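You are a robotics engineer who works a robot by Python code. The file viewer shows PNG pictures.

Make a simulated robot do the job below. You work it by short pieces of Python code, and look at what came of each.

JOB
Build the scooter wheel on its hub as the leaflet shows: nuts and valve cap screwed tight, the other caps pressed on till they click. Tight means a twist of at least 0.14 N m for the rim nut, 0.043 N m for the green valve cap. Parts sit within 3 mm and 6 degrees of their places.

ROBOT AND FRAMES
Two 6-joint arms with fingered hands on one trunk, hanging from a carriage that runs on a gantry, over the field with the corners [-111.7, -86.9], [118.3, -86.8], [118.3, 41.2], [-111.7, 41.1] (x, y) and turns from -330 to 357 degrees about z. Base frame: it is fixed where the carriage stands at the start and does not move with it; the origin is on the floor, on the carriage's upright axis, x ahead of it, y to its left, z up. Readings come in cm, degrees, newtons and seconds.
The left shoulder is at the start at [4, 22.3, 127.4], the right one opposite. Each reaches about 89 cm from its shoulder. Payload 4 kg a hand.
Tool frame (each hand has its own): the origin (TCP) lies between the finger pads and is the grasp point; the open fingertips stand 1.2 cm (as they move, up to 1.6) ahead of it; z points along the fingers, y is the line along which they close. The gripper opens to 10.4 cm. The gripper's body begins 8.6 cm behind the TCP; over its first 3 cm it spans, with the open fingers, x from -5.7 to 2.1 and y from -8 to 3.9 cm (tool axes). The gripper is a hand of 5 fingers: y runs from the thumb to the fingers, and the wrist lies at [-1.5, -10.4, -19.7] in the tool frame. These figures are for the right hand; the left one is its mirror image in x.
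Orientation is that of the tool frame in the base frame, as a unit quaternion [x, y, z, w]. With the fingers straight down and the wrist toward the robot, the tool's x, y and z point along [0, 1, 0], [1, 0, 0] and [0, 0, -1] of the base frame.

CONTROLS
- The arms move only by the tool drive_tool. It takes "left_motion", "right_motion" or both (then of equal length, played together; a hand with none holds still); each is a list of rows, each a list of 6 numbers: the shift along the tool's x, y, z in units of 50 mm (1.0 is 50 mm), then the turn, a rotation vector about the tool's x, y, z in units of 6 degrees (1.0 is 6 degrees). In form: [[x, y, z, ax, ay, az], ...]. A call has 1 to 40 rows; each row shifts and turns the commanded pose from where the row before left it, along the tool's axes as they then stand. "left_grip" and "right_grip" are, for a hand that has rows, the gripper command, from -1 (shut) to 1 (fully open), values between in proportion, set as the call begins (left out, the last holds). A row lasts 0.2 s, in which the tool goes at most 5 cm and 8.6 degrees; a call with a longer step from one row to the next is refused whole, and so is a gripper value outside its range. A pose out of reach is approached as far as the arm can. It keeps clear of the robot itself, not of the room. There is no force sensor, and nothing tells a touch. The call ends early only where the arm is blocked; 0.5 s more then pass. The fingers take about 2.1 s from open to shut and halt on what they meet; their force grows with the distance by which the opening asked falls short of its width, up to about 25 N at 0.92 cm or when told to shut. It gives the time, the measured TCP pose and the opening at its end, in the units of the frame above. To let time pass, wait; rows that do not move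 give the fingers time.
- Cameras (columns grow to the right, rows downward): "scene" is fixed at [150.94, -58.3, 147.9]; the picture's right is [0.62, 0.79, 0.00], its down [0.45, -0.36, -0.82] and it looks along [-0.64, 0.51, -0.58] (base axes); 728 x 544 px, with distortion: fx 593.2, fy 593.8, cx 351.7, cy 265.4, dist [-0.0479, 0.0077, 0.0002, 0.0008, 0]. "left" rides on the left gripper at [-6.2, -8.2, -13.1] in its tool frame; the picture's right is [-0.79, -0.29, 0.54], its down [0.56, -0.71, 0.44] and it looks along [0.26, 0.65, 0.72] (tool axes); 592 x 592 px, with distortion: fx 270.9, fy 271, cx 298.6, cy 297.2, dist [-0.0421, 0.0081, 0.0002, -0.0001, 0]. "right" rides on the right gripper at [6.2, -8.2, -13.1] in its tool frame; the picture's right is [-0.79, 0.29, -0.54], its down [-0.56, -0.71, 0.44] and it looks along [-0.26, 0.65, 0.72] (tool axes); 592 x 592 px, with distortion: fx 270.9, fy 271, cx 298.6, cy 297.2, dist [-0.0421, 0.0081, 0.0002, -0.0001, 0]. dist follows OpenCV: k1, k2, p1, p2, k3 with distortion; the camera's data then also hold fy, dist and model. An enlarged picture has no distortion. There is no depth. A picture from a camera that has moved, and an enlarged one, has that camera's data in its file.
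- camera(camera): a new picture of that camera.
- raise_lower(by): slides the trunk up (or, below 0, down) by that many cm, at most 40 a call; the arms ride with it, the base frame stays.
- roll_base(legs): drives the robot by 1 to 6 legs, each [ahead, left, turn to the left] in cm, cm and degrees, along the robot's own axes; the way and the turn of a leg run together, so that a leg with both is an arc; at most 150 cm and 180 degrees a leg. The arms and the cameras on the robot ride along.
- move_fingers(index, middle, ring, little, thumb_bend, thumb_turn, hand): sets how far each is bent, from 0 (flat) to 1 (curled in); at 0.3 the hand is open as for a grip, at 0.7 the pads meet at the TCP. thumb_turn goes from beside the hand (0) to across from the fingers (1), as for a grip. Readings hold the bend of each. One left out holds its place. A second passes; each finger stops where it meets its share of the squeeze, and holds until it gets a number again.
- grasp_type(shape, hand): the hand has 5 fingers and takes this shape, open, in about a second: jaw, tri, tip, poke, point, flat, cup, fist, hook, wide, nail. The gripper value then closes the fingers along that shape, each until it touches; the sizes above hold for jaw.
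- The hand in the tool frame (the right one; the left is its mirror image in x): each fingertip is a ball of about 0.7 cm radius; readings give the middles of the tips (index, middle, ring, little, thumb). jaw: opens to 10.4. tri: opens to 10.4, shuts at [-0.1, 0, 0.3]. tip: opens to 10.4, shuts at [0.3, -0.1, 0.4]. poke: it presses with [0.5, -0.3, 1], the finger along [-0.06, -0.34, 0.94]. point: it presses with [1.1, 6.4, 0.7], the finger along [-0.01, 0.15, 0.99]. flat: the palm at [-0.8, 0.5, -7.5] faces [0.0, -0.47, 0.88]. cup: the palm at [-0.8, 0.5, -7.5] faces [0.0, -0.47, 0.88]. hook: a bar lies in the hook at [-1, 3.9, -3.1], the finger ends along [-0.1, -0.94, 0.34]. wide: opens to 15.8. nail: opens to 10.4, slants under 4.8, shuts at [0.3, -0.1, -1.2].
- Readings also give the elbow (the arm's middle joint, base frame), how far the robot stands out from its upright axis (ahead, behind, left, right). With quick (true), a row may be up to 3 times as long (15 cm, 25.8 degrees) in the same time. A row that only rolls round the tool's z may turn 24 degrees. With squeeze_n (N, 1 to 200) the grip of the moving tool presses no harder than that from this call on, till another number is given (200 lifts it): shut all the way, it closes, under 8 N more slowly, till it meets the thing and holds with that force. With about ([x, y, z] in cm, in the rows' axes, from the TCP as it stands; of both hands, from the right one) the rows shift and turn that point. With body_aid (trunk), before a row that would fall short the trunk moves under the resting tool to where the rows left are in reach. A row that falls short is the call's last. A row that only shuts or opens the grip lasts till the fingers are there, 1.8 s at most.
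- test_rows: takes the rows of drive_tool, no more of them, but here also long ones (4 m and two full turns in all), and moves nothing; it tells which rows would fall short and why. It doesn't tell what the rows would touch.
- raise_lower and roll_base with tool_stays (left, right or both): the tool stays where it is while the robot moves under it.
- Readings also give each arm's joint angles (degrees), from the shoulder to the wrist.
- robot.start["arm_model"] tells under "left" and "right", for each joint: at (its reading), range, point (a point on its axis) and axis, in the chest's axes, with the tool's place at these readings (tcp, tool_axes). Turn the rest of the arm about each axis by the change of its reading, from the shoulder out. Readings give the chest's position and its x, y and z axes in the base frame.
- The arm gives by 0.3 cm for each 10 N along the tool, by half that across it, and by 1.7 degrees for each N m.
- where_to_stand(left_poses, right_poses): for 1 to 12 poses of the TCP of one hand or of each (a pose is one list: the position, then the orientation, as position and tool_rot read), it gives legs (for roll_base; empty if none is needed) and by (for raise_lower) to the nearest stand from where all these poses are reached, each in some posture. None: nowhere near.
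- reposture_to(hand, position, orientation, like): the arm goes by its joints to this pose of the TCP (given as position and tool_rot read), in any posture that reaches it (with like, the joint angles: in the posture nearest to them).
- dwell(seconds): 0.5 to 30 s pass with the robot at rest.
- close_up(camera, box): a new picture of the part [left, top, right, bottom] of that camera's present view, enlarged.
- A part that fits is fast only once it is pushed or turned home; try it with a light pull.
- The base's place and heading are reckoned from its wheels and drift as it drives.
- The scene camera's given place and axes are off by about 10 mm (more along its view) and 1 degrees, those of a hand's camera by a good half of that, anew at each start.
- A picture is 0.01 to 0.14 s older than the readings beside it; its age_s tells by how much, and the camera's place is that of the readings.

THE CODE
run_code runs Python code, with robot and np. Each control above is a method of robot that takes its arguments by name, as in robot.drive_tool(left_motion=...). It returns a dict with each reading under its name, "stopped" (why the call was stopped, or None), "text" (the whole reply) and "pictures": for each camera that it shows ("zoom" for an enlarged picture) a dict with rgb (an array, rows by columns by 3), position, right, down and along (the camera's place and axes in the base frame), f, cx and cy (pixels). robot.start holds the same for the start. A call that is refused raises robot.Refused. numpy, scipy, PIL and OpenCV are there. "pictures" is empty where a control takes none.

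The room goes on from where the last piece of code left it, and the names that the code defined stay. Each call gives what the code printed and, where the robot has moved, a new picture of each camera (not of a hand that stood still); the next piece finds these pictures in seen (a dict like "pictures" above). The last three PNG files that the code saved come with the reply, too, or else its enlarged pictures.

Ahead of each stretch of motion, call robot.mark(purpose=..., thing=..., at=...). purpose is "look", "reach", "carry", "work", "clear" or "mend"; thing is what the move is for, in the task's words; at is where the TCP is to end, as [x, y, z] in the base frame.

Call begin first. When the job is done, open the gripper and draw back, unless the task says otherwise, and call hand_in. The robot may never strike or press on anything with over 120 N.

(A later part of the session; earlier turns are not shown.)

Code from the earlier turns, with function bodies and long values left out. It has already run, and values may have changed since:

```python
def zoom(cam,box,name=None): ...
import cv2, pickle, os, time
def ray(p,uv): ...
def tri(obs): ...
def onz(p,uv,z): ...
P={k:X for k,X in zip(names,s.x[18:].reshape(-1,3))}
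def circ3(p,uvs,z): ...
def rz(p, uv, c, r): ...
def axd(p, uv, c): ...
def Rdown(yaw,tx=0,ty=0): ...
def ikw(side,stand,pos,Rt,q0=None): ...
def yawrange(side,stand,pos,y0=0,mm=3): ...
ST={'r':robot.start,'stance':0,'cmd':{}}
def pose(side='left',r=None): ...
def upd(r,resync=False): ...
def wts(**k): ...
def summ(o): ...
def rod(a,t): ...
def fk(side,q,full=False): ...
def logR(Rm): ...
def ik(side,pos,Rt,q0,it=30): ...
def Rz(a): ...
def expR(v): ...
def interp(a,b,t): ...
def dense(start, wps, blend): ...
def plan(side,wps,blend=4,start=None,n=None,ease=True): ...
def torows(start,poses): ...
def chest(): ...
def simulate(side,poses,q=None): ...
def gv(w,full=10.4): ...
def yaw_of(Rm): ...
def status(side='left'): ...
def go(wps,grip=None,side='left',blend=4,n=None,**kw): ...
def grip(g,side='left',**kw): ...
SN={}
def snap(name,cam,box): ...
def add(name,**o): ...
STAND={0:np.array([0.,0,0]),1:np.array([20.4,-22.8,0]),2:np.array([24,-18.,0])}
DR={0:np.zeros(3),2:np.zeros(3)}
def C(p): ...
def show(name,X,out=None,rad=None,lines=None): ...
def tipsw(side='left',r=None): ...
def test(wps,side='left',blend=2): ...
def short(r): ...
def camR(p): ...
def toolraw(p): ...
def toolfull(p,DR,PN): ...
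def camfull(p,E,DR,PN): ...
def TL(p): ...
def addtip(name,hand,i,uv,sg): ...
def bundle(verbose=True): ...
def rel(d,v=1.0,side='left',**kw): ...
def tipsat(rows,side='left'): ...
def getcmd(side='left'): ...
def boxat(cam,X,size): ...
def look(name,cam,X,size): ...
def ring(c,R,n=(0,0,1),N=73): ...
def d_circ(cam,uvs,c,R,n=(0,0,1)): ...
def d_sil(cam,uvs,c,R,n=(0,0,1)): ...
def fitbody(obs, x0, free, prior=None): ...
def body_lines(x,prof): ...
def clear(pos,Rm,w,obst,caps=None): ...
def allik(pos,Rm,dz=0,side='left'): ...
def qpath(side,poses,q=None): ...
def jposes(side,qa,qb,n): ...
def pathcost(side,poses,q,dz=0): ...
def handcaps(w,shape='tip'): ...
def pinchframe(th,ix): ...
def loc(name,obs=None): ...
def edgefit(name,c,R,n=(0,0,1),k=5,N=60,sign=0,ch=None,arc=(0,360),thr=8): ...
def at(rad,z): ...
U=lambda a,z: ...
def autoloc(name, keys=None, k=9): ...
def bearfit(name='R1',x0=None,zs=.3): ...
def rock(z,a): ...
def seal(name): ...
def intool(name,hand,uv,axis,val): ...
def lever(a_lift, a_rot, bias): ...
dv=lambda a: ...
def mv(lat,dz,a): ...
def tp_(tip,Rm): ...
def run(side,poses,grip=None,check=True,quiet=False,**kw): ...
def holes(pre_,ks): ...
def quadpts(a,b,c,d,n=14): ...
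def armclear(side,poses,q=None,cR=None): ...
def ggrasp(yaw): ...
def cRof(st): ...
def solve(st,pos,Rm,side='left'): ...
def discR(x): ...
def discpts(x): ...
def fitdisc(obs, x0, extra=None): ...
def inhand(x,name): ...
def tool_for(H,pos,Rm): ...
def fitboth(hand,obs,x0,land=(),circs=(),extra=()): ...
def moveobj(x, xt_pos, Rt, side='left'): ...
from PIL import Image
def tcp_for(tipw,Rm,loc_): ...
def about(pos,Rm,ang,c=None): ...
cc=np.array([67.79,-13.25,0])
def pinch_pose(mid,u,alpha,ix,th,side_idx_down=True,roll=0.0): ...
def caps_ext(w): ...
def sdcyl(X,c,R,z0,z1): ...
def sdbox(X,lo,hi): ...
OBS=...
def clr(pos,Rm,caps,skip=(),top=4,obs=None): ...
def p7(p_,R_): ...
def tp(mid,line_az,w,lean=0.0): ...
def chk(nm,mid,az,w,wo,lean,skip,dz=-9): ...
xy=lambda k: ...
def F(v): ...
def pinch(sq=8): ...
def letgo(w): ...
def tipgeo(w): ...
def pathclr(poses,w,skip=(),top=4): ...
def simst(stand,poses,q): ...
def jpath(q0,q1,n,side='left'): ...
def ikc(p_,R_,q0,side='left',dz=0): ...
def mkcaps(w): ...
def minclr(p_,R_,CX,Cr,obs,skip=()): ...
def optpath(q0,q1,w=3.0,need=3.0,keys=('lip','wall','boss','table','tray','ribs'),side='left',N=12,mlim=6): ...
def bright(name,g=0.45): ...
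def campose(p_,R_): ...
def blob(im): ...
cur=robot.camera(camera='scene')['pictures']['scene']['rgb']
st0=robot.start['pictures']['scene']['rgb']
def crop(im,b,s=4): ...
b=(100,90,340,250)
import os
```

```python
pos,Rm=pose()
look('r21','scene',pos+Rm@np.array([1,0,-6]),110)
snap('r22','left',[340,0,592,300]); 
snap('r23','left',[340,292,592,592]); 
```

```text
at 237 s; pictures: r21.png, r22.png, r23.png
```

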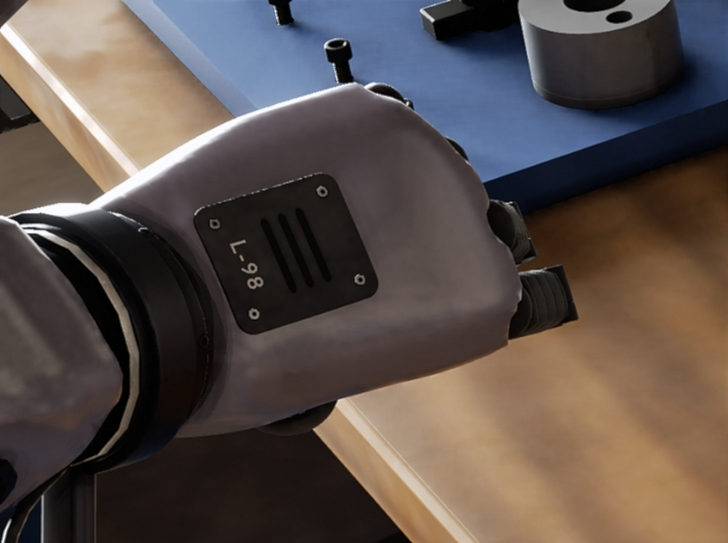

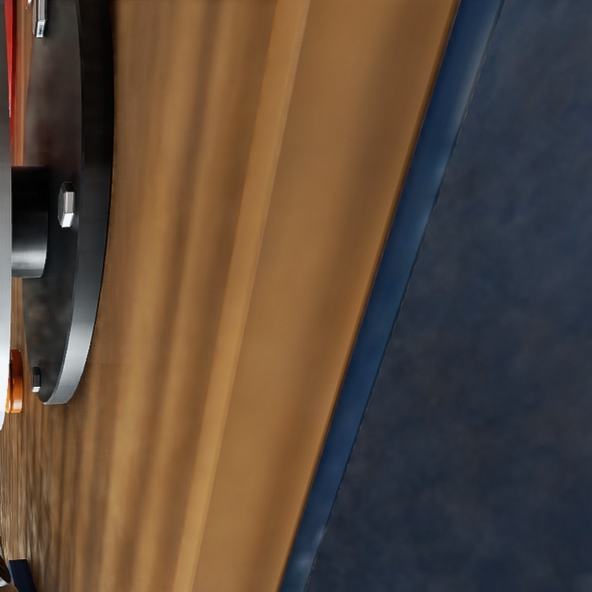

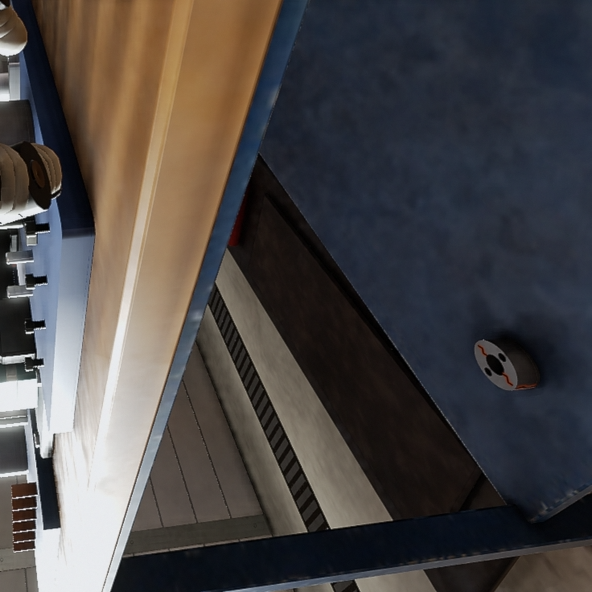

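```python
robot.mark(purpose='mend',thing='black nut cap that slipped from the pinch under the rim',at=F(pose()[0]+[0,0,14]))
upd(robot.raise_lower(by=14)); ST['cmd']['left']=getcmd(); status()
snap('r24','left',[250,0,592,342]); snap('r25','left',[250,250,592,592])
```

```text
left t 239.5 pos [ 55.08 -28.4  100.43] yaw 73.0 dev [-0.05 -0.11 -0.02] rot dev [-0.1  -0.23  0.01] w 3.16 q [-48.  47.   0. 100.  97. -98. 162.] chest z 154.34
at 239 s; pictures: scene, right, left, r24.png, r25.png
```

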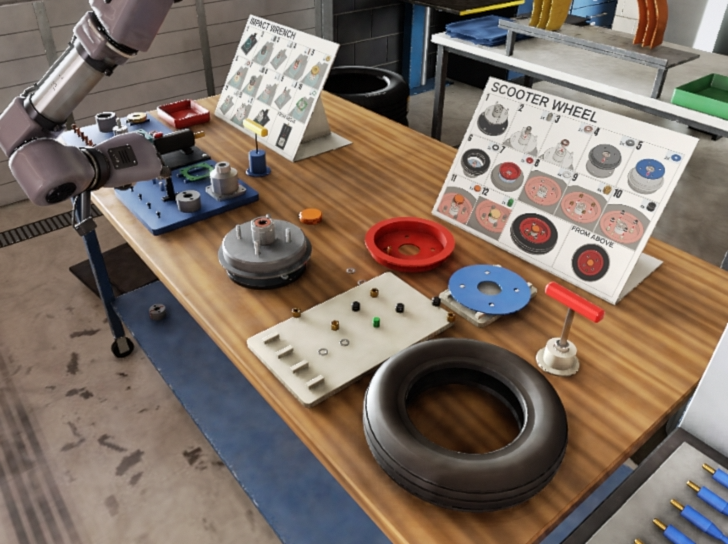

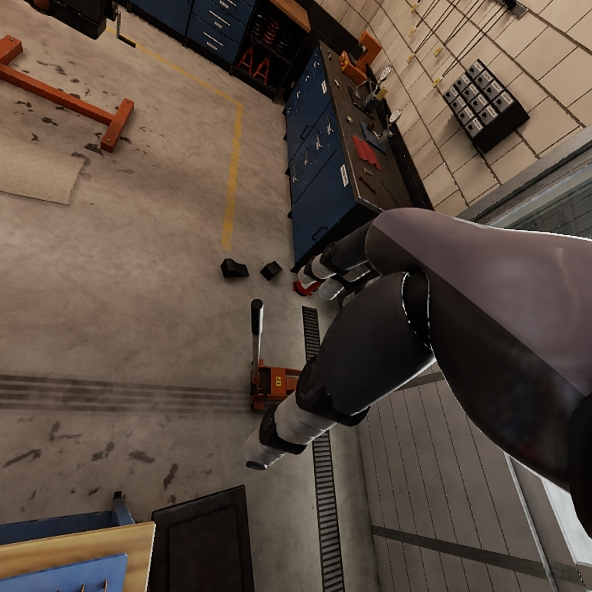

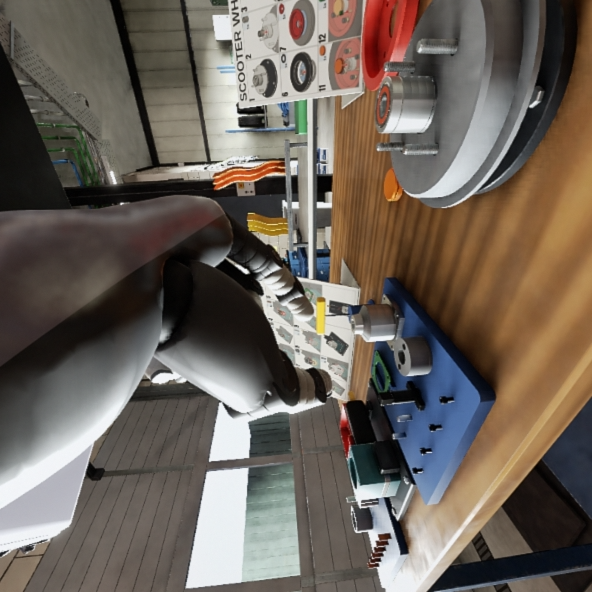

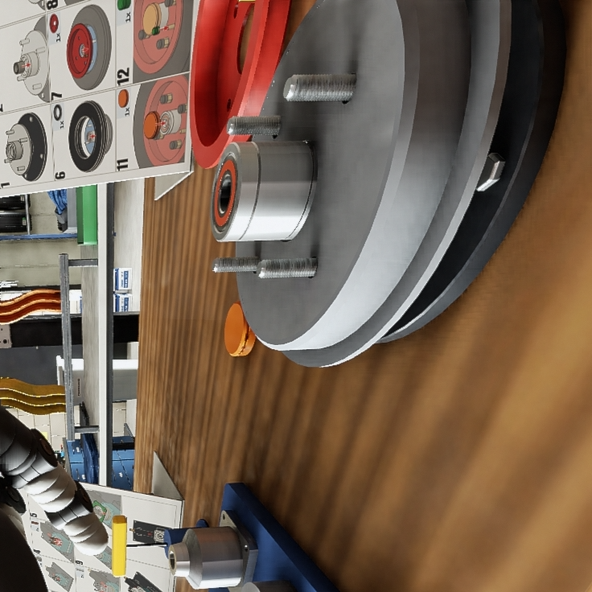

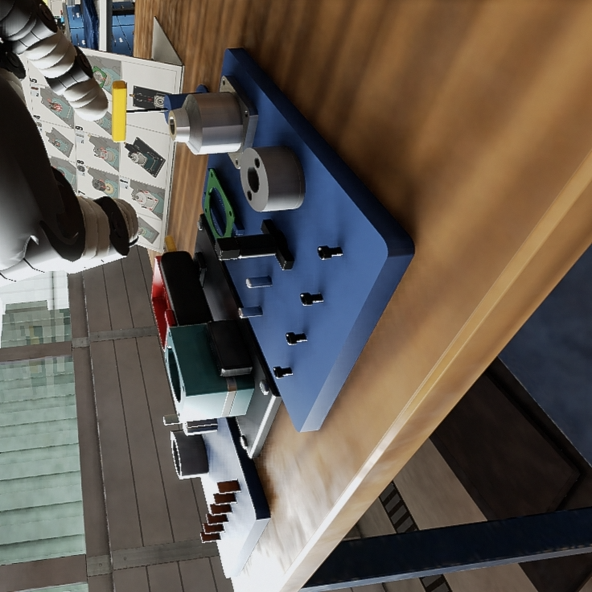

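```python
cur=robot.camera(camera='scene')['pictures']['scene']['rgb']
d=blob(cur)-blob(st0)
Image.fromarray(np.clip(128+d*7,0,255).astype(np.uint8)).resize((1456,1088)).save('diff.png')
snap('r26','scene',[170,60,470,284])
```

```text
at 239 s; pictures: diff.png, r26.png
```

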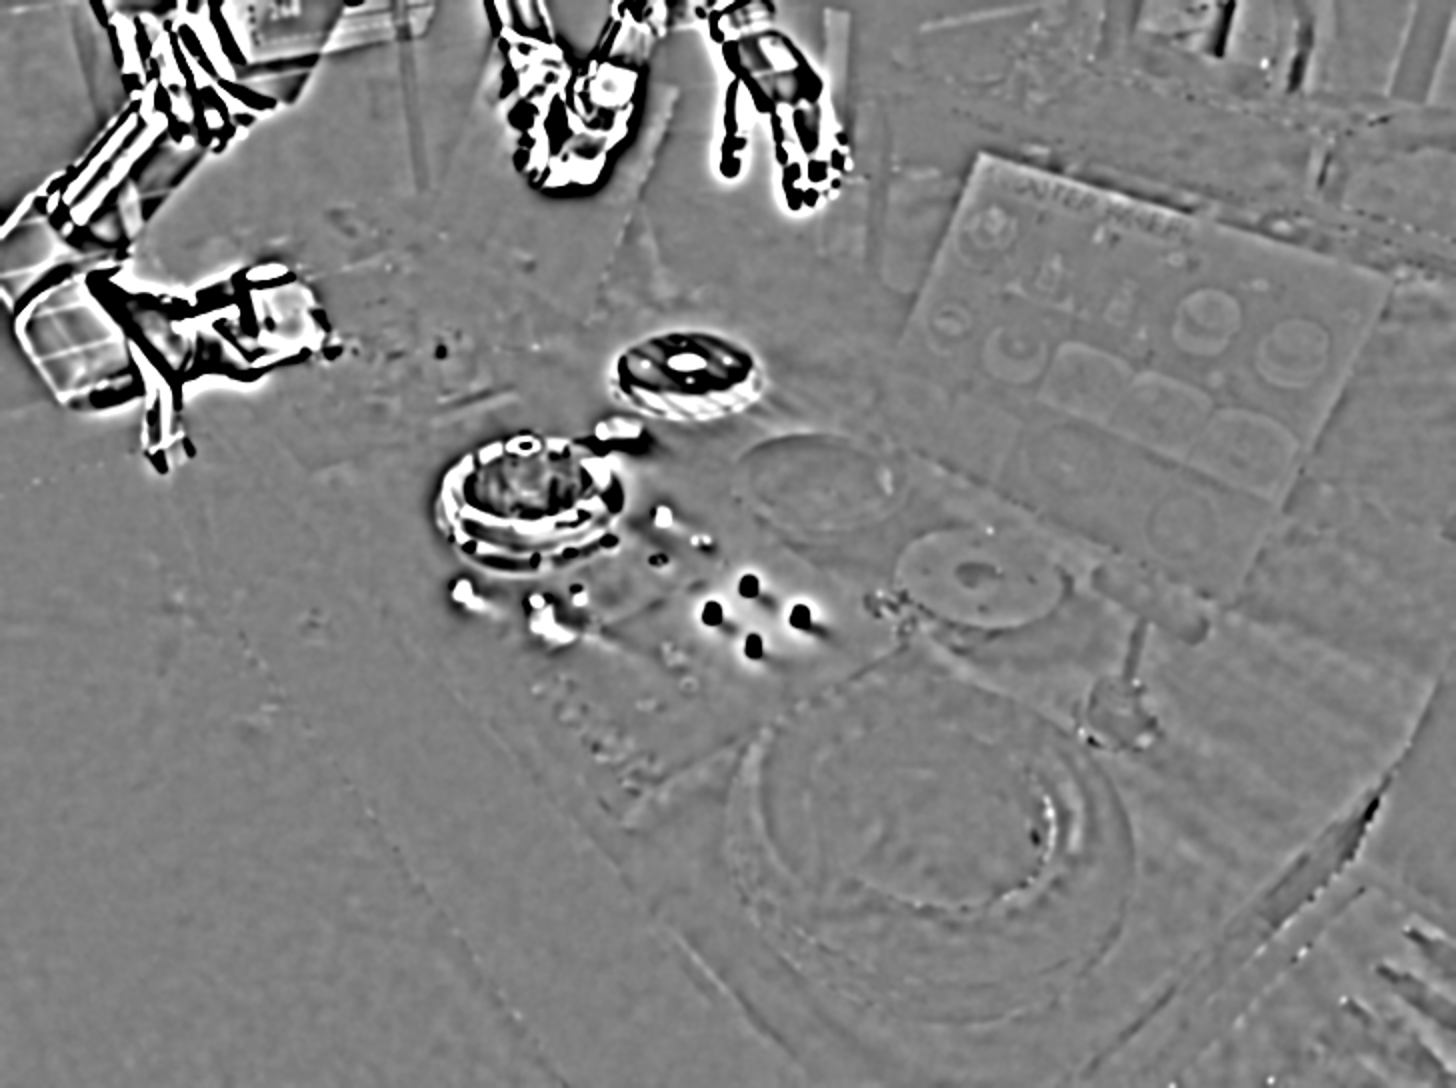

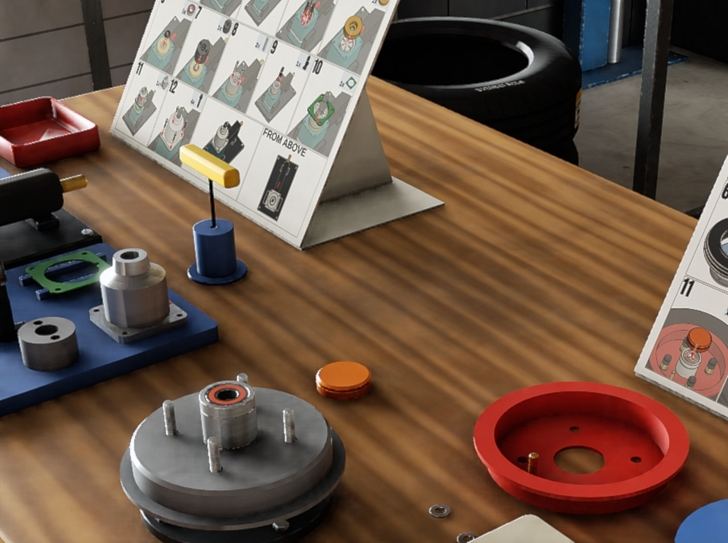

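```python
def leg_to(x,y,h):
    c,Rc=chest(); h0=np.degrees(np.arctan2(Rc[1,0],Rc[0,0])); th_=h-h0; d=np.array([x,y,0])-c*[1,1,0]
    s=np.sinc(np.radians(th_)/2/np.pi); v=Rz(h0+th_/2).T@d/s
    return [float(v[0]),float(v[1]),float(th_)]
lg=leg_to(30,-19.6,-50); print(lg)
pos,Rm=pose(); c,Rc=chest()
pn=np.array([30,-19.6,0])+Rz(lg[2])@(pos-c*[1,1,0]); print(pn)
robot.mark(purpose='mend',thing='black nut cap that slipped from the pinch under the rim',at=F(pn))
r=robot.roll_base(legs=[lg]); upd(r); print(r['robot x, y, heading'],r['chest position'])
ST['cmd']['left']=getcmd(); ST['stance']=4; STAND[4]=np.array([30,-19.6,0.]); status()
```

```text
[2.438728813460888, 6.0299053432934375, 63.89675281346538]
[ 52.91   3.77 100.43]
[29.76, -19.42, -51.2] [29.96, -19.55, 154.26]
left t 242.7 pos [ 53.24   3.7  100.53] yaw 136.0 dev [0.09 0.19 0.08] rot dev [ 0.13 -0.05 -0.02] w 3.16 q [-48.  47.   0. 100.  97. -98. 162.] chest z 154.26
at 243 s; pictures: scene, right, left
```

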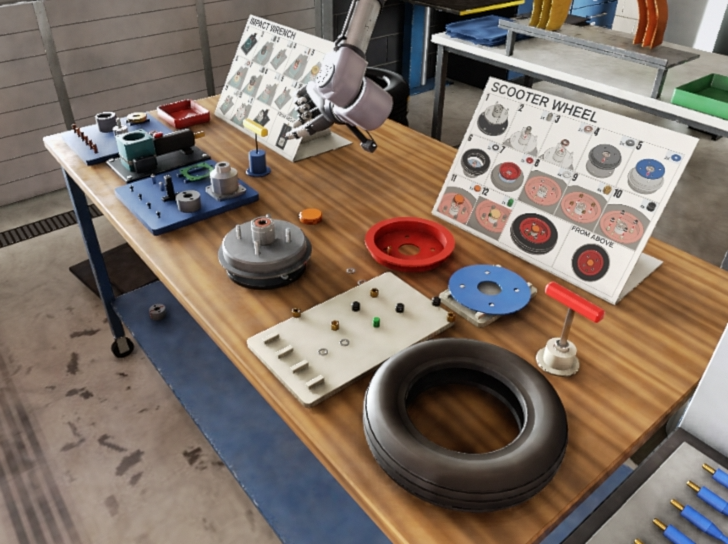

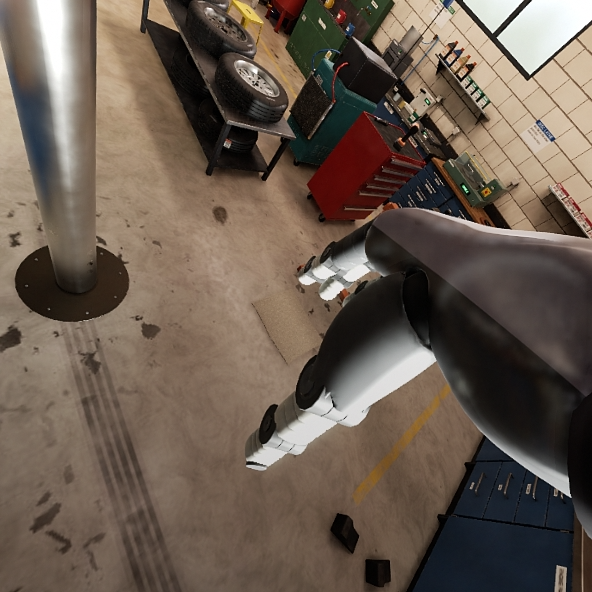

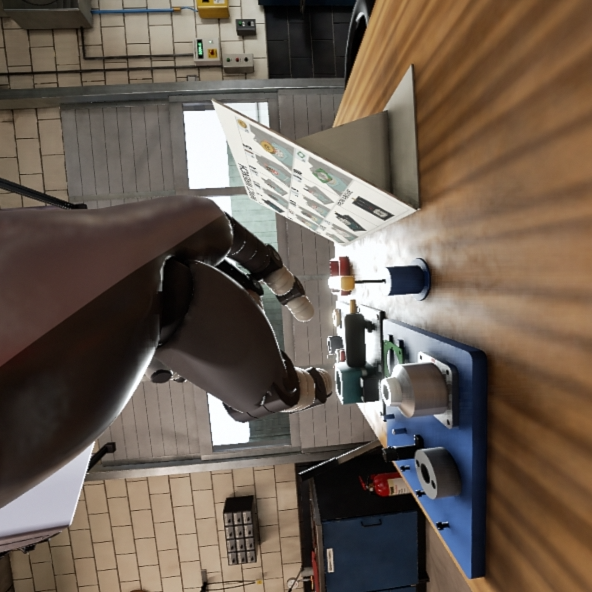

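```python
pos,Rm=pose()
look('s1','scene',pos+Rm@np.array([1,0,-5]),80); bright('s1',0.6)
snap('s2','left',[300,200,480,380])
snap('s3','right',[0,250,342,592])
```

```text
at 243 s; pictures: s1b.png, s2.png, s3.png
```

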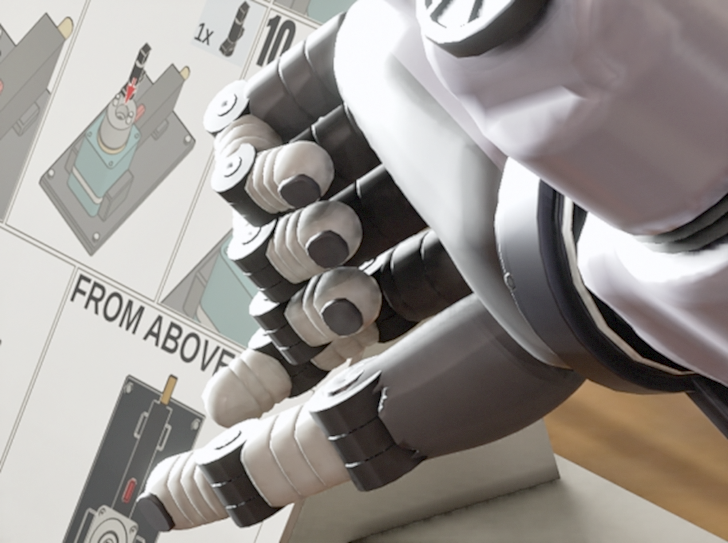

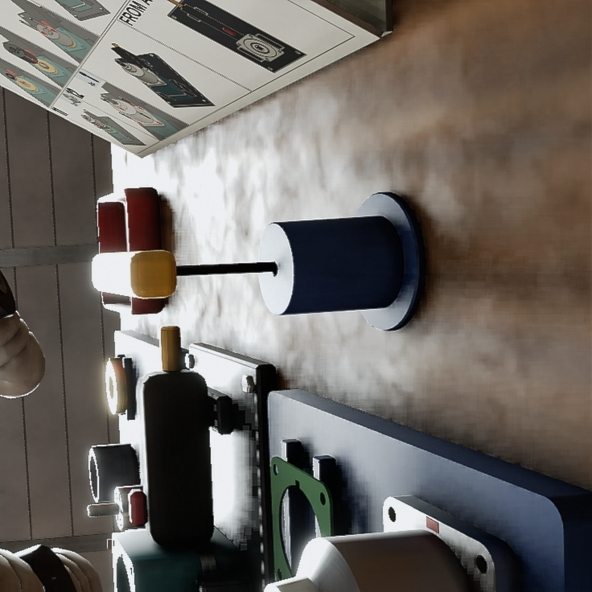

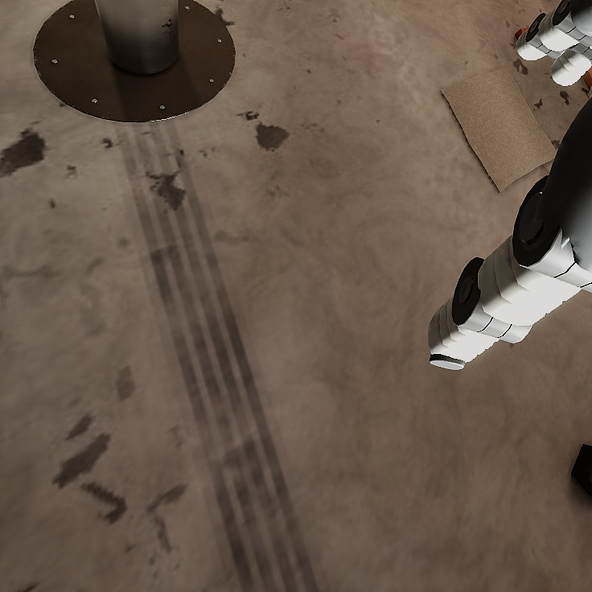

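```python
def scan(cam,x0,y0,x1,y1,size=110,zpl=0.6,thr=0.55,tag='t'):
    found=[];W,H=(728,544) if cam=='scene' else (592,592); h=int(size*H/W)
    for l in list(range(x0,x1-size,size-10))+[x1-size]:
        for t in list(range(y0,y1-h,h-10))+[y1-h]:
            p=dict(zoom(cam,[l,t,l+size,t+h]));p['cam']=cam;p['stance']=ST['stance'];p['key']=(cam,ST['r']['clock']);p['r']=ST['r']
            g=cv2.GaussianBlur(p['rgb'].astype(np.float32).mean(2),(0,0),1.5); bg=cv2.medianBlur(g.astype(np.uint8),71).astype(np.float32)+1
            m=(g/bg<thr).astype(np.uint8); n,lab,stt,cen=cv2.connectedComponentsWithStats(m)
            c_=C(p)
            for i in range(1,n):
                o,d=ray(c_,cen[i])
                if d[2]>-0.15: continue
                X=o+d*(zpl-o[2])/d[2]; px=1.5*p['f']/np.linalg.norm(X-o); a=stt[i,4]/(px*px)
                if 0.3<a<2.2 and max(stt[i,2],stt[i,3])<2.2*px:
                    u,v=cen[i].astype(int); im=np.pad(p['rgb'],((40,40),(40,40),(0,0)))[v:v+80,u:u+80]
                    found.append((float((g/bg)[lab==i].min()),X.round(0),round(a,2),im))
    found.sort(key=lambda f:f[0])
    for i,f in enumerate(found[:24]): print(i,round(f[0],2),f[1],f[2])
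    if found:
        ims=[f[3] for f in found[:24]]+[np.zeros((80,80,3),np.uint8)]*(24-len(found[:24]))
        Image.fromarray(np.vstack([np.hstack(ims[k*8:k*8+8]) for k in range(3)])).resize((1280,480)).save(tag+'.png')
    return found
f1=scan('right',0,120,420,592,tag='t1',thr=0.62)
```

```text
0 0.1 [-114. -174.    1.] 0.66
1 0.19 [-114. -174.    1.] 0.39
2 0.31 [  48. -222.    1.] 0.81
3 0.32 [ -19. -215.    1.] 0.61
4 0.32 [ -19. -215.    1.] 0.6
5 0.34 [ 279. -207.    1.] 1.18
6 0.34 [  48. -222.    1.] 0.74
7 0.35 [ 225. -187.    1.] 1.09
8 0.35 [ 88. -74.   1.] 0.92
9 0.35 [ -14. -178.    1.] 1.05
10 0.36 [ -27. -307.    1.] 1.29
11 0.37 [ -14. -178.    1.] 0.95
12 0.37 [   2. -125.    1.] 0.66
13 0.39 [ 270. -205.    1.] 0.8
14 0.39 [   2. -132.    1.] 0.57
15 0.4 [ 265. -202.    1.] 0.96
16 0.41 [ 209. -561.    1.] 1.91
17 0.41 [104. -44.   1.] 1.35
18 0.42 [135. -96.   1.] 1.79
19 0.42 [ 225. -187.    1.] 0.64
20 0.42 [ 295. -338.    1.] 1.05
21 0.42 [130. -97.   1.] 1.3
22 0.43 [104. -44.   1.] 1.18
23 0.43 [  71. -269.    1.] 0.99
at 243 s; pictures: t1.png
```

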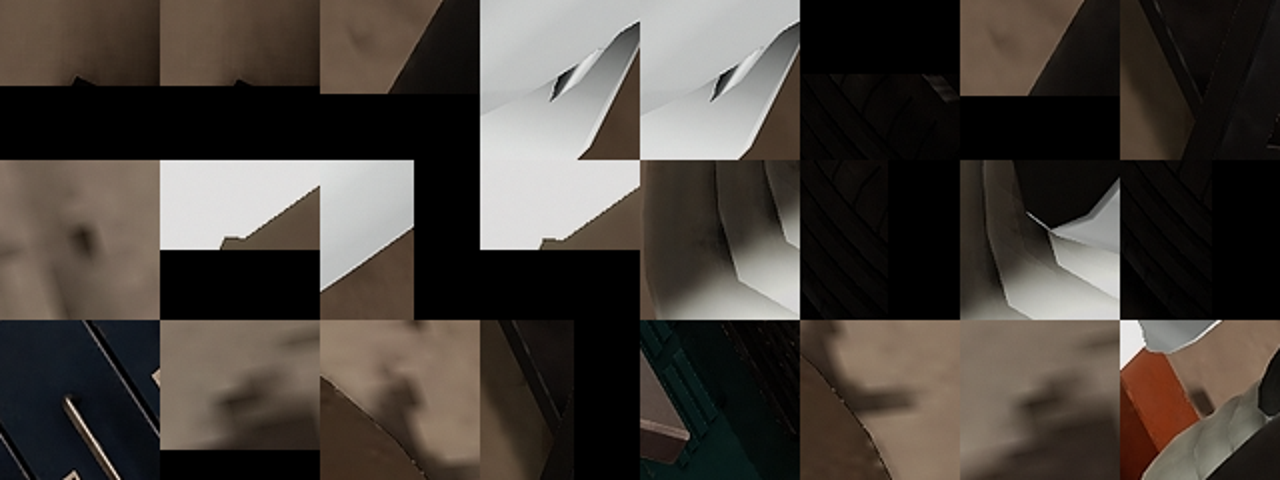

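```python
OBS['leaf1']=('b',(71,25,82),(117,43,109)); OBS['leaf2']=('b',(-5,14,82),(34,32,109)); OBS['yel']=('b',(26,3,82),(38,9,95.5)); OBS['T']=('b',(111,5,82),(123,11.5,96)); OBS['tyre']=('c',(117.7,-13.7),13.6,82,88.2)
OBS.pop('cap3',None)
q_now=np.array(ST['r']['left_joint angles'])
for X,yw in [((78,2,108),30),((80,0,110),10),((76,4,110),40)]:
    print(X,yw,ikc(np.array(X,float),Rdown(yw),[-20,30,0,100,0,-70,80]))
pv,Rv=np.array([80.,2,109]),Rdown(25)
qv=ikc(pv,Rv,[-20,30,0,100,0,-70,80])[0]
Wp,Q,J=optpath(q_now,qv,keys=('boss','wall','table','leaf1','leaf2','yel','kit'),need=5)
for i in range(0,41,5): print(Wp[i][0].round(1),Q[i].round(),clr(*Wp[i],caps_ext(3),top=1))
wps=[(p_,R_,4,8) for p_,R_ in Wp[4:37:4]]+[(pv,Rv,4,8)]
ps=plan('left',wps,2); print(len(ps),simulate('left',ps),armclear('left',ps))
```

```text
(78, 2, 108) 30 (array([-57.49,  52.57,   0.  , 132.15,  -7.02, -77.34, 129.14]), np.False_, np.float64(8.514840123946584))
(80, 0, 110) 10 (array([-58.46,  56.67,   0.  , 136.16, -13.56, -50.88, 118.82]), np.False_, np.float64(7.536472563664361))
(76, 4, 110) 40 (array([-55.5 ,  46.8 ,   0.  , 138.09,  -1.86, -87.07, 130.  ]), np.False_, np.float64(5.9118566720847525))
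[ 53.3   3.5 100.4] [-48.  47.   0. 100.  97. -98. 162.] [(10.53, 'kit', 'idx')]
[ 56.6   1.8 101.3] [-48.  50.   0. 111.  86. -97. 161.] [(13.35, 'kit', 'idx')]
[ 59.9   0.2 102.2] [-49.  53.   0. 119.  74. -96. 158.] [(13.8, 'studb', 'th')]
[ 63.1  -1.3 103.2] [-50.  55.   0. 126.  62. -95. 154.] [(13.67, 'studb', 'th')]
[ 66.3  -3.  104.3] [-51.  57.   0. 131.  50. -92. 149.] [(13.93, 'boss', 'th')]
[ 69.6  -4.8 105.5] [-53.  58.   0. 135.  37. -89. 144.] [(14.17, 'studc', 'idx')]
[ 73.   -6.6 106.8] [-55.  58.   0. 136.  24. -85. 138.] [(15.25, 'studc', 'idx')]
[ 76.3  -8.3 108.2] [-56.  58.   0. 136.  10. -79. 132.] [(16.96, 'boss', 'th')]
[ 79.4 -10.  109.5] [-57.  57.   0. 133.  -4. -72. 127.] [(18.67, 'boss', 'th')]
19 {'ok': False, 'at': array([ 77.34,  -7.27, 108.5 ]), 'q': array([-66.,  73.,   0., 135.,   6., -72., 148.])} {'leaf1': 22.5, 'leaf2': 30.5, 'yellow': 21.6, 'silver': 26.2, 'T': 34.5, 'low': 98.6}
at 243 s; pictures: none, as the robot has not moved
```

```python
c,Rc=chest(); st4=(c[0],c[1],np.degrees(np.arctan2(Rc[1,0],Rc[0,0])))
def best_ik(st,X,Rm,z):
    for q0 in ([-20,30,0,90,0,-50,60],[-20,10,0,90,-40,-60,80],[-10,40,0,80,60,-50,-40]):
        q,ok,m=ikw('left',(st[0],st[1],st[2],z),np.array(X,float),Rm,q0)
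        if ok and q[5]<0: return q.round().astype(int)[[0,1,3,4,5,6]].tolist()
tests=[('blue',(99.7,12.3,83.6),0),('blue hov',(99.7,12.3,95),0),('pause',(88,0,102),20),('pause2',(88,0,102),50),('hub',(67.8,-13.25,91),0),('hub hi',(67.8,-13.25,97),0),('tyre',(107,-13,86.5),0),('tyre hi',(107,-13,98),0),('tyre@hub',(60,-6,90),-45),('tyre@hub2',(57.3,-13.2,97),0),('red',(80.5,11.3,84),20),('red hi',(80.5,11.3,96),20),('stud a',(64.6,-16.5,92),30),('nut4',(100.8,1.6,84.3),10),('T',(117,8.2,94.5),60)]
for nm,X,yw in tests: print(nm,[best_ik(st4,X,Rdown(yw),z) for z in (154.3,146,138)])
```

```text
blue [None, [-25, 46, 54, 22, -12, 57], [-49, 62, 70, -4, -11, 107]]
blue hov [[-34, 51, 62, 14, -13, 73], None, None]
pause [[-51, 54, 108, -3, -60, 115], None, None]
pause2 [[-36, 45, 107, 5, -85, 122], None, None]
hub [[-40, -1, 98, -45, -42, 81], [-45, -3, 117, -38, -52, 67], [-47, -6, 134, -34, -63, 55]]
hub hi [[-44, -2, 112, -40, -49, 70], [-47, -5, 130, -34, -60, 58], None]
tyre [None, [8, 32, 54, 4, -39, 50], [0, 40, 75, 11, -53, 54]]
tyre hi [[4, 35, 64, 7, -45, 52], [-3, 44, 82, 14, -58, 56], [-8, 57, 95, 24, -65, 64]]
tyre@hub [None, None, None]
tyre@hub2 [[-55, -20, 111, -59, -35, 76], None, None]
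red [[-38, 28, 62, -40, -24, 126], [-54, 38, 87, -26, -37, 124], None]
red hi [[-63, 45, 95, -23, -41, 130], None, None]
stud a [[-33, -14, 96, -55, -62, 99], [-37, -20, 114, -55, -68, 85], None]
nut4 [[5, 31, 22, -12, -10, 74], [-17, 40, 64, 4, -33, 75], [-33, 55, 84, 10, -42, 88]]
T [None, None, [39, 48, 18, -1, -60, 79]]
at 243 s; pictures: none, as the robot has not moved
```

```python
def marg(st,X,Rm,z,q0s=([-20,30,0,90,0,-50,60],[-20,10,0,90,-40,-60,80],[-10,40,0,80,60,-50,-40])):
    for q0 in q0s:
        q,ok,m=ikw('left',(st[0],st[1],st[2],z),np.array(X,float),Rm,q0)
        if ok and q[5]<0: return min(q[0]+66,(q[1]+11)*1.5,(q[3]-15)*0.7,144-q[3],115+q[5],-q[5]-8,172-abs(q[6]))
    return -9
groups={'blue':[[((99.7,12.3,83.6),y),((99.7,12.3,90),y)] for y in (0,25,90)],
 'bhub':[[((67.8,-13.25,90),y),((67.8,-13.25,94),y)] for y in (0,25)],
 'tyre':[[((107,-13,86.5),0),((107,-13,97),0)]],
 'thub':[[(tuple(cc[:2]+10.5*dv(a)[:2])+(z,),a-180) for z in (89.5,97)] for a in (120,150,180)],
 'red':[[((80.5,11.3,84),y),((80.5,11.3,92),y)] for y in (-30,20)],
 'studs':[[((x,y_,z),y) for x,y_ in ((64.6,-16.5),(64.6,-10),(71,-16.5)) for z in (91,)] for y in (20,)]}
for st in [st4,(24,-18,-41),(24,-20,-35),(28,-21,-35),(20,-20,-35),(26,-21,-42),(28,-21,-28)]:
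    o={}
    for g,alts in groups.items():
        o[g]=max((round(min(marg(st,X,Rdown(y),z) for X,y in al)),z,al[0][1]) for al in alts for z in (132,138,144,150,156,162))
    print(np.round(st),o)
```

```text
[ 30. -20. -51.] {'blue': (27, 138, 90), 'bhub': (17, 162, 0), 'tyre': (43, 132, 0), 'thub': (4, 162, -30), 'red': (13, 156, 20), 'studs': (4, 162, 20)}
[ 24 -18 -41] {'blue': (41, 132, 25), 'bhub': (16, 162, 0), 'tyre': (28, 132, 0), 'thub': (17, 156, -60), 'red': (26, 150, 20), 'studs': (5, 162, 20)}
[ 24 -20 -35] {'blue': (37, 132, 25), 'bhub': (14, 162, 0), 'tyre': (23, 132, 0), 'thub': (22, 156, -60), 'red': (26, 150, 20), 'studs': (3, 162, 20)}
[ 28 -21 -35] {'blue': (45, 132, 25), 'bhub': (11, 162, 0), 'tyre': (35, 132, 0), 'thub': (17, 162, -60), 'red': (25, 150, 20), 'studs': (0, 162, 20)}
[ 20 -20 -35] {'blue': (27, 132, 0), 'bhub': (18, 162, 0), 'tyre': (-9, 162, 0), 'thub': (24, 156, -60), 'red': (35, 144, 20), 'studs': (7, 162, 20)}
[ 26 -21 -42] {'blue': (35, 138, 25), 'bhub': (19, 162, 0), 'tyre': (36, 132, 0), 'thub': (11, 162, -60), 'red': (19, 150, 20), 'studs': (6, 162, 20)}
[ 28 -21 -28] {'blue': (41, 132, 25), 'bhub': (6, 162, 0), 'tyre': (28, 132, 0), 'thub': (25, 156, -60), 'red': (33, 144, 20), 'studs': (-3, 162, 20)}
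at 243 s; pictures: none, as the robot has not moved
```

```python
pv,Rv=np.array([99.2,12.1,95.]),Rdown(18)
qv,ok,m=ikc(pv,Rv,[-34,51,0,62,14,-25,80]); print(qv,ok)
Wp,Q,J=optpath(q_now,qv,keys=('boss','wall','table','leaf1','leaf2','yel','kit','T'),need=5)
for i in range(0,41,5): print(Wp[i][0].round(1),round(yaw_of(Wp[i][1])),Q[i].round(),clr(*Wp[i],caps_ext(3),top=1))
k=24
wps=[(p_,R_,4,8) for p_,R_ in Wp[4:k+1:4]]
ps=plan('left',wps,2); print(len(ps),simulate('left',ps),armclear('left',ps))
```

```text
[-33.11  49.65   0.    66.67   6.75 -28.63  93.05] True
[ 53.3   3.5 100.4] 136 [-48.  47.   0. 100.  97. -98. 162.] [(10.53, 'kit', 'idx')]
[59.4  4.7 99.5] 123 [-47.  51.   0. 103.  86. -96. 155.] [(14.35, 'wall', 'th')]
[65.   5.9 98.6] 109 [-46.  54.   0. 104.  75. -93. 146.] [(12.47, 'leaf1', 'idx')]
[70.6  7.  97.7] 94 [-46.  56.   0. 104.  63. -87. 137.] [(11.12, 'red', 'idx')]
[76.3  8.1 96.8] 78 [-46.  56.   0. 101.  50. -81. 128.] [(10.15, 'red', 'idx')]
[82.1  9.1 96.1] 61 [-45.  55.   0.  97.  38. -71. 119.] [(9.11, 'leaf1', 'lit')]
[88.1 10.1 95.6] 45 [-43.  54.   0.  90.  26. -60. 110.] [(8.01, 'leaf1', 'lit')]
[93.9 11.2 95.3] 31 [-39.  52.   0.  80.  16. -46. 101.] [(7.09, 'leaf1', 'lit')]
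[99.2 12.1 95. ] 18 [-33.  50.   0.  67.   7. -29.  93.] [(6.35, 'leaf1', 'lit')]
12 {'ok': True, 'margin': np.float64(10.9), 'jump': np.float64(5.6), 'elbow_z': 137, 'q': array([-46.,  56.,   0.,  98.,  40., -73., 120.])} {'leaf1': 21.5, 'leaf2': 30.5, 'yellow': 22.0, 'silver': 26.7, 'T': 24.9, 'low': 98.3}
at 243 s; pictures: none, as the robot has not moved
```

```python
robot.mark(purpose='reach',thing='blue disc',at=[99.7,12.3,83.6])
run('left',ps,grip=gv(8))
snap('s4','left',[240,0,592,352]); snap('s5','left',[240,240,592,592])
```

```text
left t 245.5 pos [81.09  9.17 96.37] yaw 64.5 dev [0.12 0.27 0.17] rot dev [0.08 0.11 0.01] w 8.27 q [-46.  56.   0.  98.  41. -73. 120.] chest z 154.26
at 245 s; pictures: scene, left, s4.png, s5.png
```

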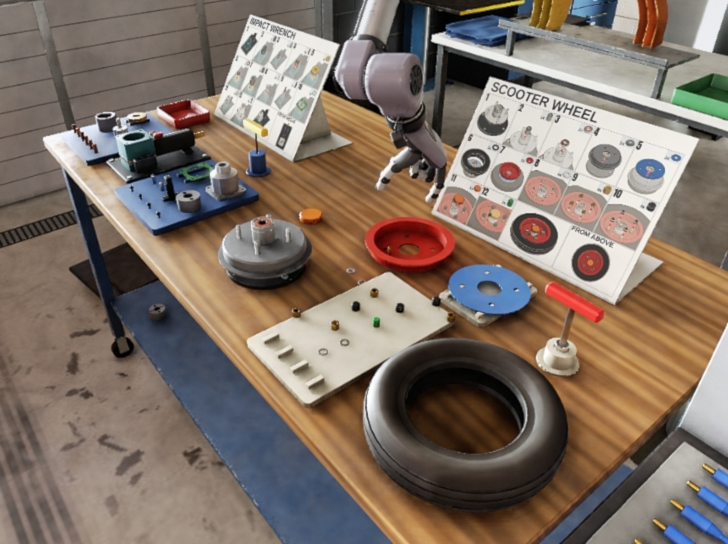

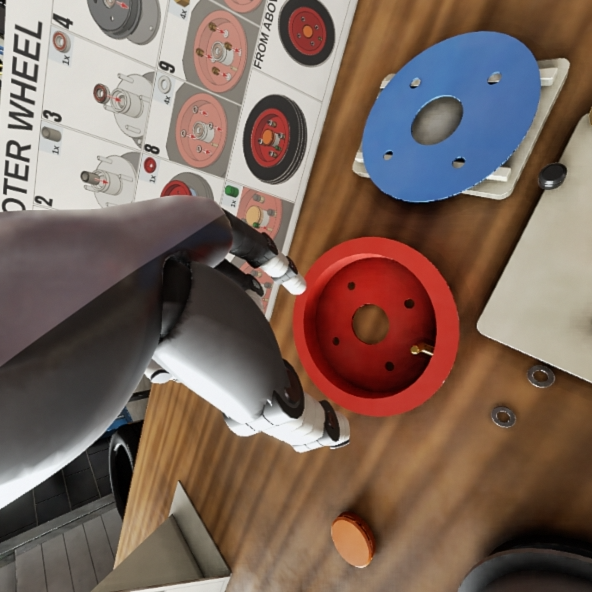

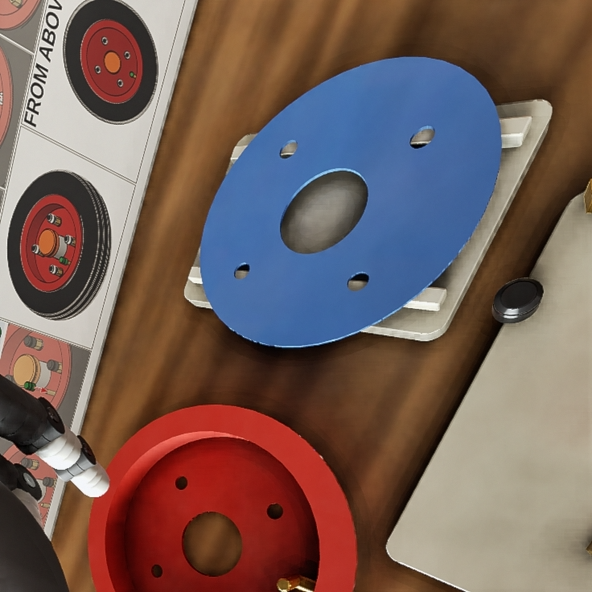

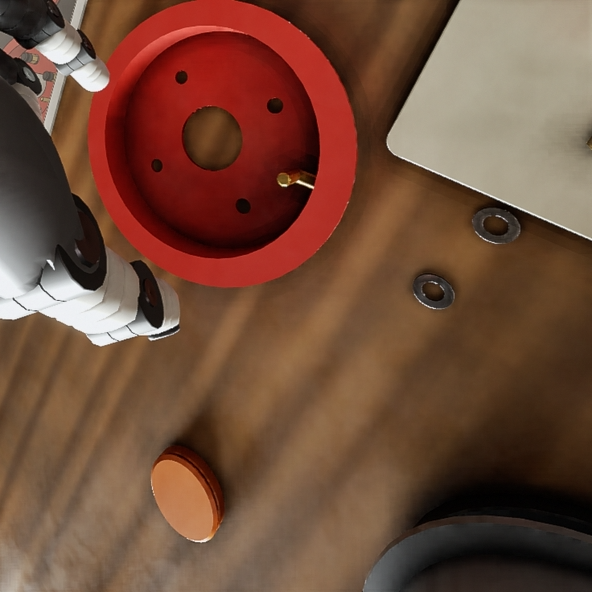

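```python
obs4=[('s4','b2',(288.5,149)),('s4','b3',(422.5,136.5)),('s4','b1',(242,271)),('s4','b4',(358,282)),('s5','r2',(181,77)),('s5','r1',(157,165)),('s5','r4',(243,206)),('s5','valve',(283,180)),('s5','wash2',(496,226))]
for nm,k,uv in obs4:
    print(k,(P[k]-onz(C(SN[nm]),uv,P[k][2])).round(2))
print('wash1',onz(C(SN['s5']),(433,292),82.2),'r3',onz(C(SN['s5']),(275,105),82.34),'orange',onz(C(SN['s5']),(184,497),83.3))
for uv in [(529,118),(523,140),(446,290),(441,306),(190,268),(236,148)]: print('rail',onz(C(SN['s4']),uv,83.8))
for uv in [(550,101),(441,340),(184,300)]: print('plate',onz(C(SN['s4']),uv,82.7))
wps=[(p_,R_,4,8) for p_,R_ in Wp[28:37:4]]+[(pv,Rv,3,8)]
go(wps,blend=2,grip=1.0)
upd(robot.grasp_type(shape='wide',hand='left')); print(ST['r']['left_fingertips'],ST['r']['left_grip_width'],ST['r']['left_bend'])
look('s6','scene',pv,150)
```

```text
b2 [-0.04 -0.04  0.  ]
b3 [ 0.   -0.08  0.  ]
b1 [-0.04 -0.07  0.  ]
b4 [-0.01 -0.04  0.  ]
r2 [-0.04 -0.14  0.  ]
r1 [-0.07 -0.12  0.  ]
r4 [-0.04 -0.11  0.  ]
valve [-0.   -0.11  0.  ]
wash2 [ 0.03 -0.11  0.  ]
wash1 [78.87 -1.7  82.2 ] r3 [84.1   8.61 82.34] orange [59.07  3.36 83.3 ]
rail [103.53   5.43  83.8 ]
rail [102.68   5.26  83.8 ]
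rail [96.55  5.36 83.8 ]
rail [95.85  5.25 83.8 ]
rail [96.51 19.44 83.8 ]
rail [103.54  19.21  83.8 ]
plate [104.84   5.18  82.7 ]
plate [94.72  4.79 82.7 ]
plate [94.86 19.82 82.7 ]
left t 247.7 pos [99.18 12.03 95.04] yaw 18.0 dev [-0.02 -0.07  0.04] rot dev [-0.03  0.16 -0.02] w 9.76 q [-33.  50.   0.  67.   7. -29.  93.] chest z 154.26
[[-1.35, 8.23, -1.59], [1.12, 8.2, -1.47], [3.27, 7.58, -1.5], [5.89, 7.21, -3.28], [-0.1, -8.41, -1.42]] 15.42 [0.13, 0.16, 0.18, 0.05, 0.0, 0.96]
at 251 s; pictures: scene, left, s6.png
```

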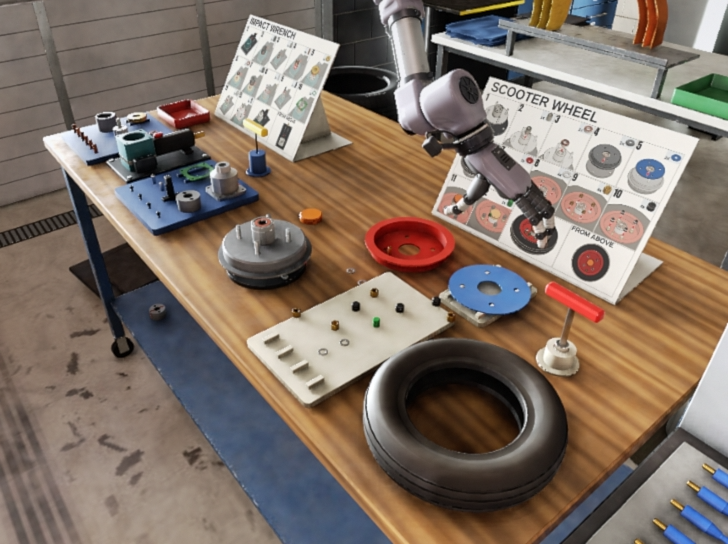

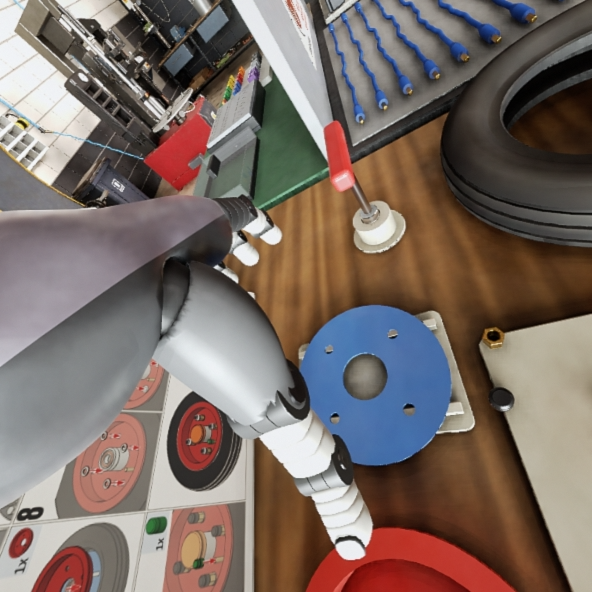

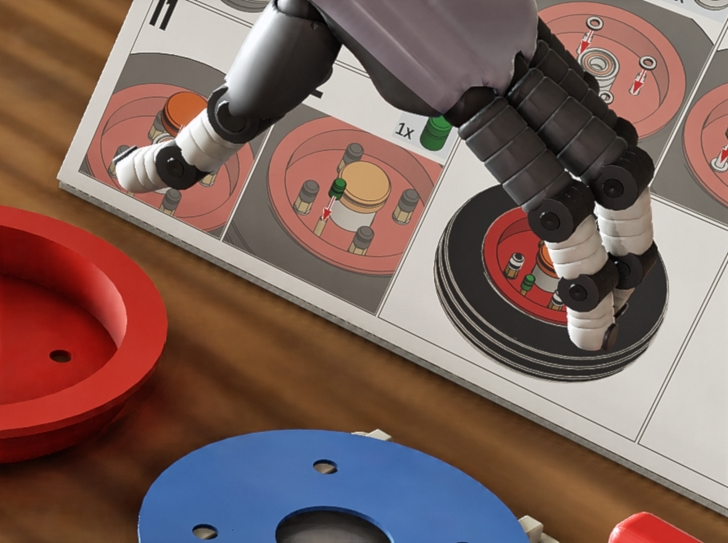

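```python
DR[4]=np.array([-0.02,-0.09,0.0])
def W2C(p_):
    d=DR.get(ST['stance'],np.zeros(3)); s0=STAND[ST['stance']]
    return Rz(-d[2])@(np.array(p_,float)-s0-[d[0],d[1],0])+s0
bc=np.mean([P[k] for k in ('b1','b2','b3','b4')],0); print(bc,[np.degrees(np.arctan2(*(P[k]-bc)[1::-1])).round(1) for k in ('b1','b2','b3','b4')])
snap('s7','left',[280,290,480,490])
for yw in (10,18,26):
    X=bc*[1,1,0]+np.r_[4.5*dv(yw)[:2],84.25]
    Xh=cc+np.r_[4.5*dv(yw+6)[:2],93.2]
    print(yw,[(z,best_ik(st4,X,Rdown(yw),z)) for z in (146,143,140)],[(z,best_ik(st4,Xh,Rdown(yw+6,-12),z)) for z in (150,156,161)])
```

```text
[99.73 12.27 84.06] [np.float64(135.3), np.float64(45.2), np.float64(-44.7), np.float64(-135.3)]
10 [(146, [-13, 46, 43, 28, -18, 51]), (143, [-22, 50, 54, 25, -21, 63]), (140, [-31, 56, 63, 23, -22, 74])] [(150, [-39, -2, 104, -57, -57, 95]), (156, [-35, -1, 90, -63, -52, 106]), (161, [-30, 0, 76, -68, -48, 117])]
18 [(146, [-12, 45, 43, 19, -22, 65]), (143, [-22, 50, 55, 19, -26, 74]), (140, [-30, 55, 63, 20, -28, 83])] [(150, [-37, -3, 103, -57, -63, 99]), (156, [-33, -2, 89, -61, -58, 109]), (161, [-28, -1, 76, -65, -54, 118])]
26 [(146, [-12, 45, 43, 14, -26, 76]), (143, [-21, 49, 55, 16, -31, 82]), (140, [-29, 55, 64, 19, -34, 90])] [(150, [-35, -4, 103, -57, -70, 102]), (156, [-31, -3, 89, -59, -65, 112]), (161, [-26, -2, 75, -62, -60, 121])]
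at 251 s; pictures: s7.png
```

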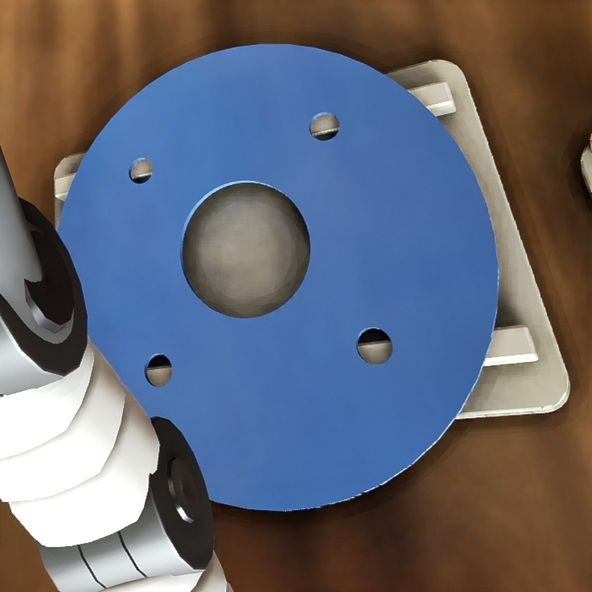

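```python
for uv in [(272,44),(498,280),(285,511),(246,181),(310,250),(246,318),(181,250),(141,170.5),(324.5,126.5),(374,346),(158.5,370.5)]:
    X=onz(C(SN['s7']),uv,84.05)-bc; print(X[:2].round(2),np.hypot(*X[:2]).round(2),np.degrees(np.arctan2(X[1],X[0])).round(1))
paz=22
pb=W2C(bc*[1,1,0]+np.r_[4.55*dv(paz)[:2],84.27]); Rb=Rdown(paz)
robot.mark(purpose='reach',thing='blue disc',at=F(pb))
upd(robot.grasp_type(shape='tri',hand='left'))
go([(pb+[0,0,11.9],Rb,0.8,8)],grip=gv(6.0))
upd(robot.raise_lower(by=-10)); ST['cmd']['left']=getcmd(); status(); print(ST['r']['left_fingertips'])
look('s8','left',bc+[3,1,0],230); tw=tipsw(); show('s8',[t*[1,1,0]+[0,-0.09,84.0] for t in (tw[0],tw[1],tw[4])],lines=[ring(bc,6.9),ring(bc,2.1)])
```

```text
[ 6.62 -2.2 ] 6.97 -18.4
[-2.03 -6.73] 7.03 -106.8
[-6.99 -0.13] 6.99 -179.0
[ 2.04 -0.51] 2.1 -14.2
[-0.46 -2.1 ] 2.15 -102.4
[-2.1   0.16] 2.11 175.7
[0.24 2.  ] 2.01 83.2
[3.24 3.18] 4.54 44.5
[ 3.22 -3.31] 4.62 -45.8
[-3.26 -3.3 ] 4.64 -134.7
[-3.26  3.18] 4.56 135.8
left t 254.0 pos [103.95  13.98  96.15] yaw 21.8 dev [-0.02 -0.08 -0.02] rot dev [-0.19  0.13 -0.24] w 6.04 q [-23.  51.   0.  56.  19. -29.  79.] chest z 154.26
left t 255.8 pos [104.05  14.07  86.27] yaw 21.8 dev [0.07 0.   0.07] rot dev [-0.03 -0.11 -0.24] w 6.11 q [-23.  51.   0.  56.  19. -29.  79.] chest z 144.35
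[[-0.88, 3.7, 0.37], [1.0, 3.72, 0.39], [2.61, -0.66, -5.55], [4.13, -0.98, -6.23], [0.02, -3.76, 0.26]]
at 256 s; pictures: scene, right, left, s8.png
```

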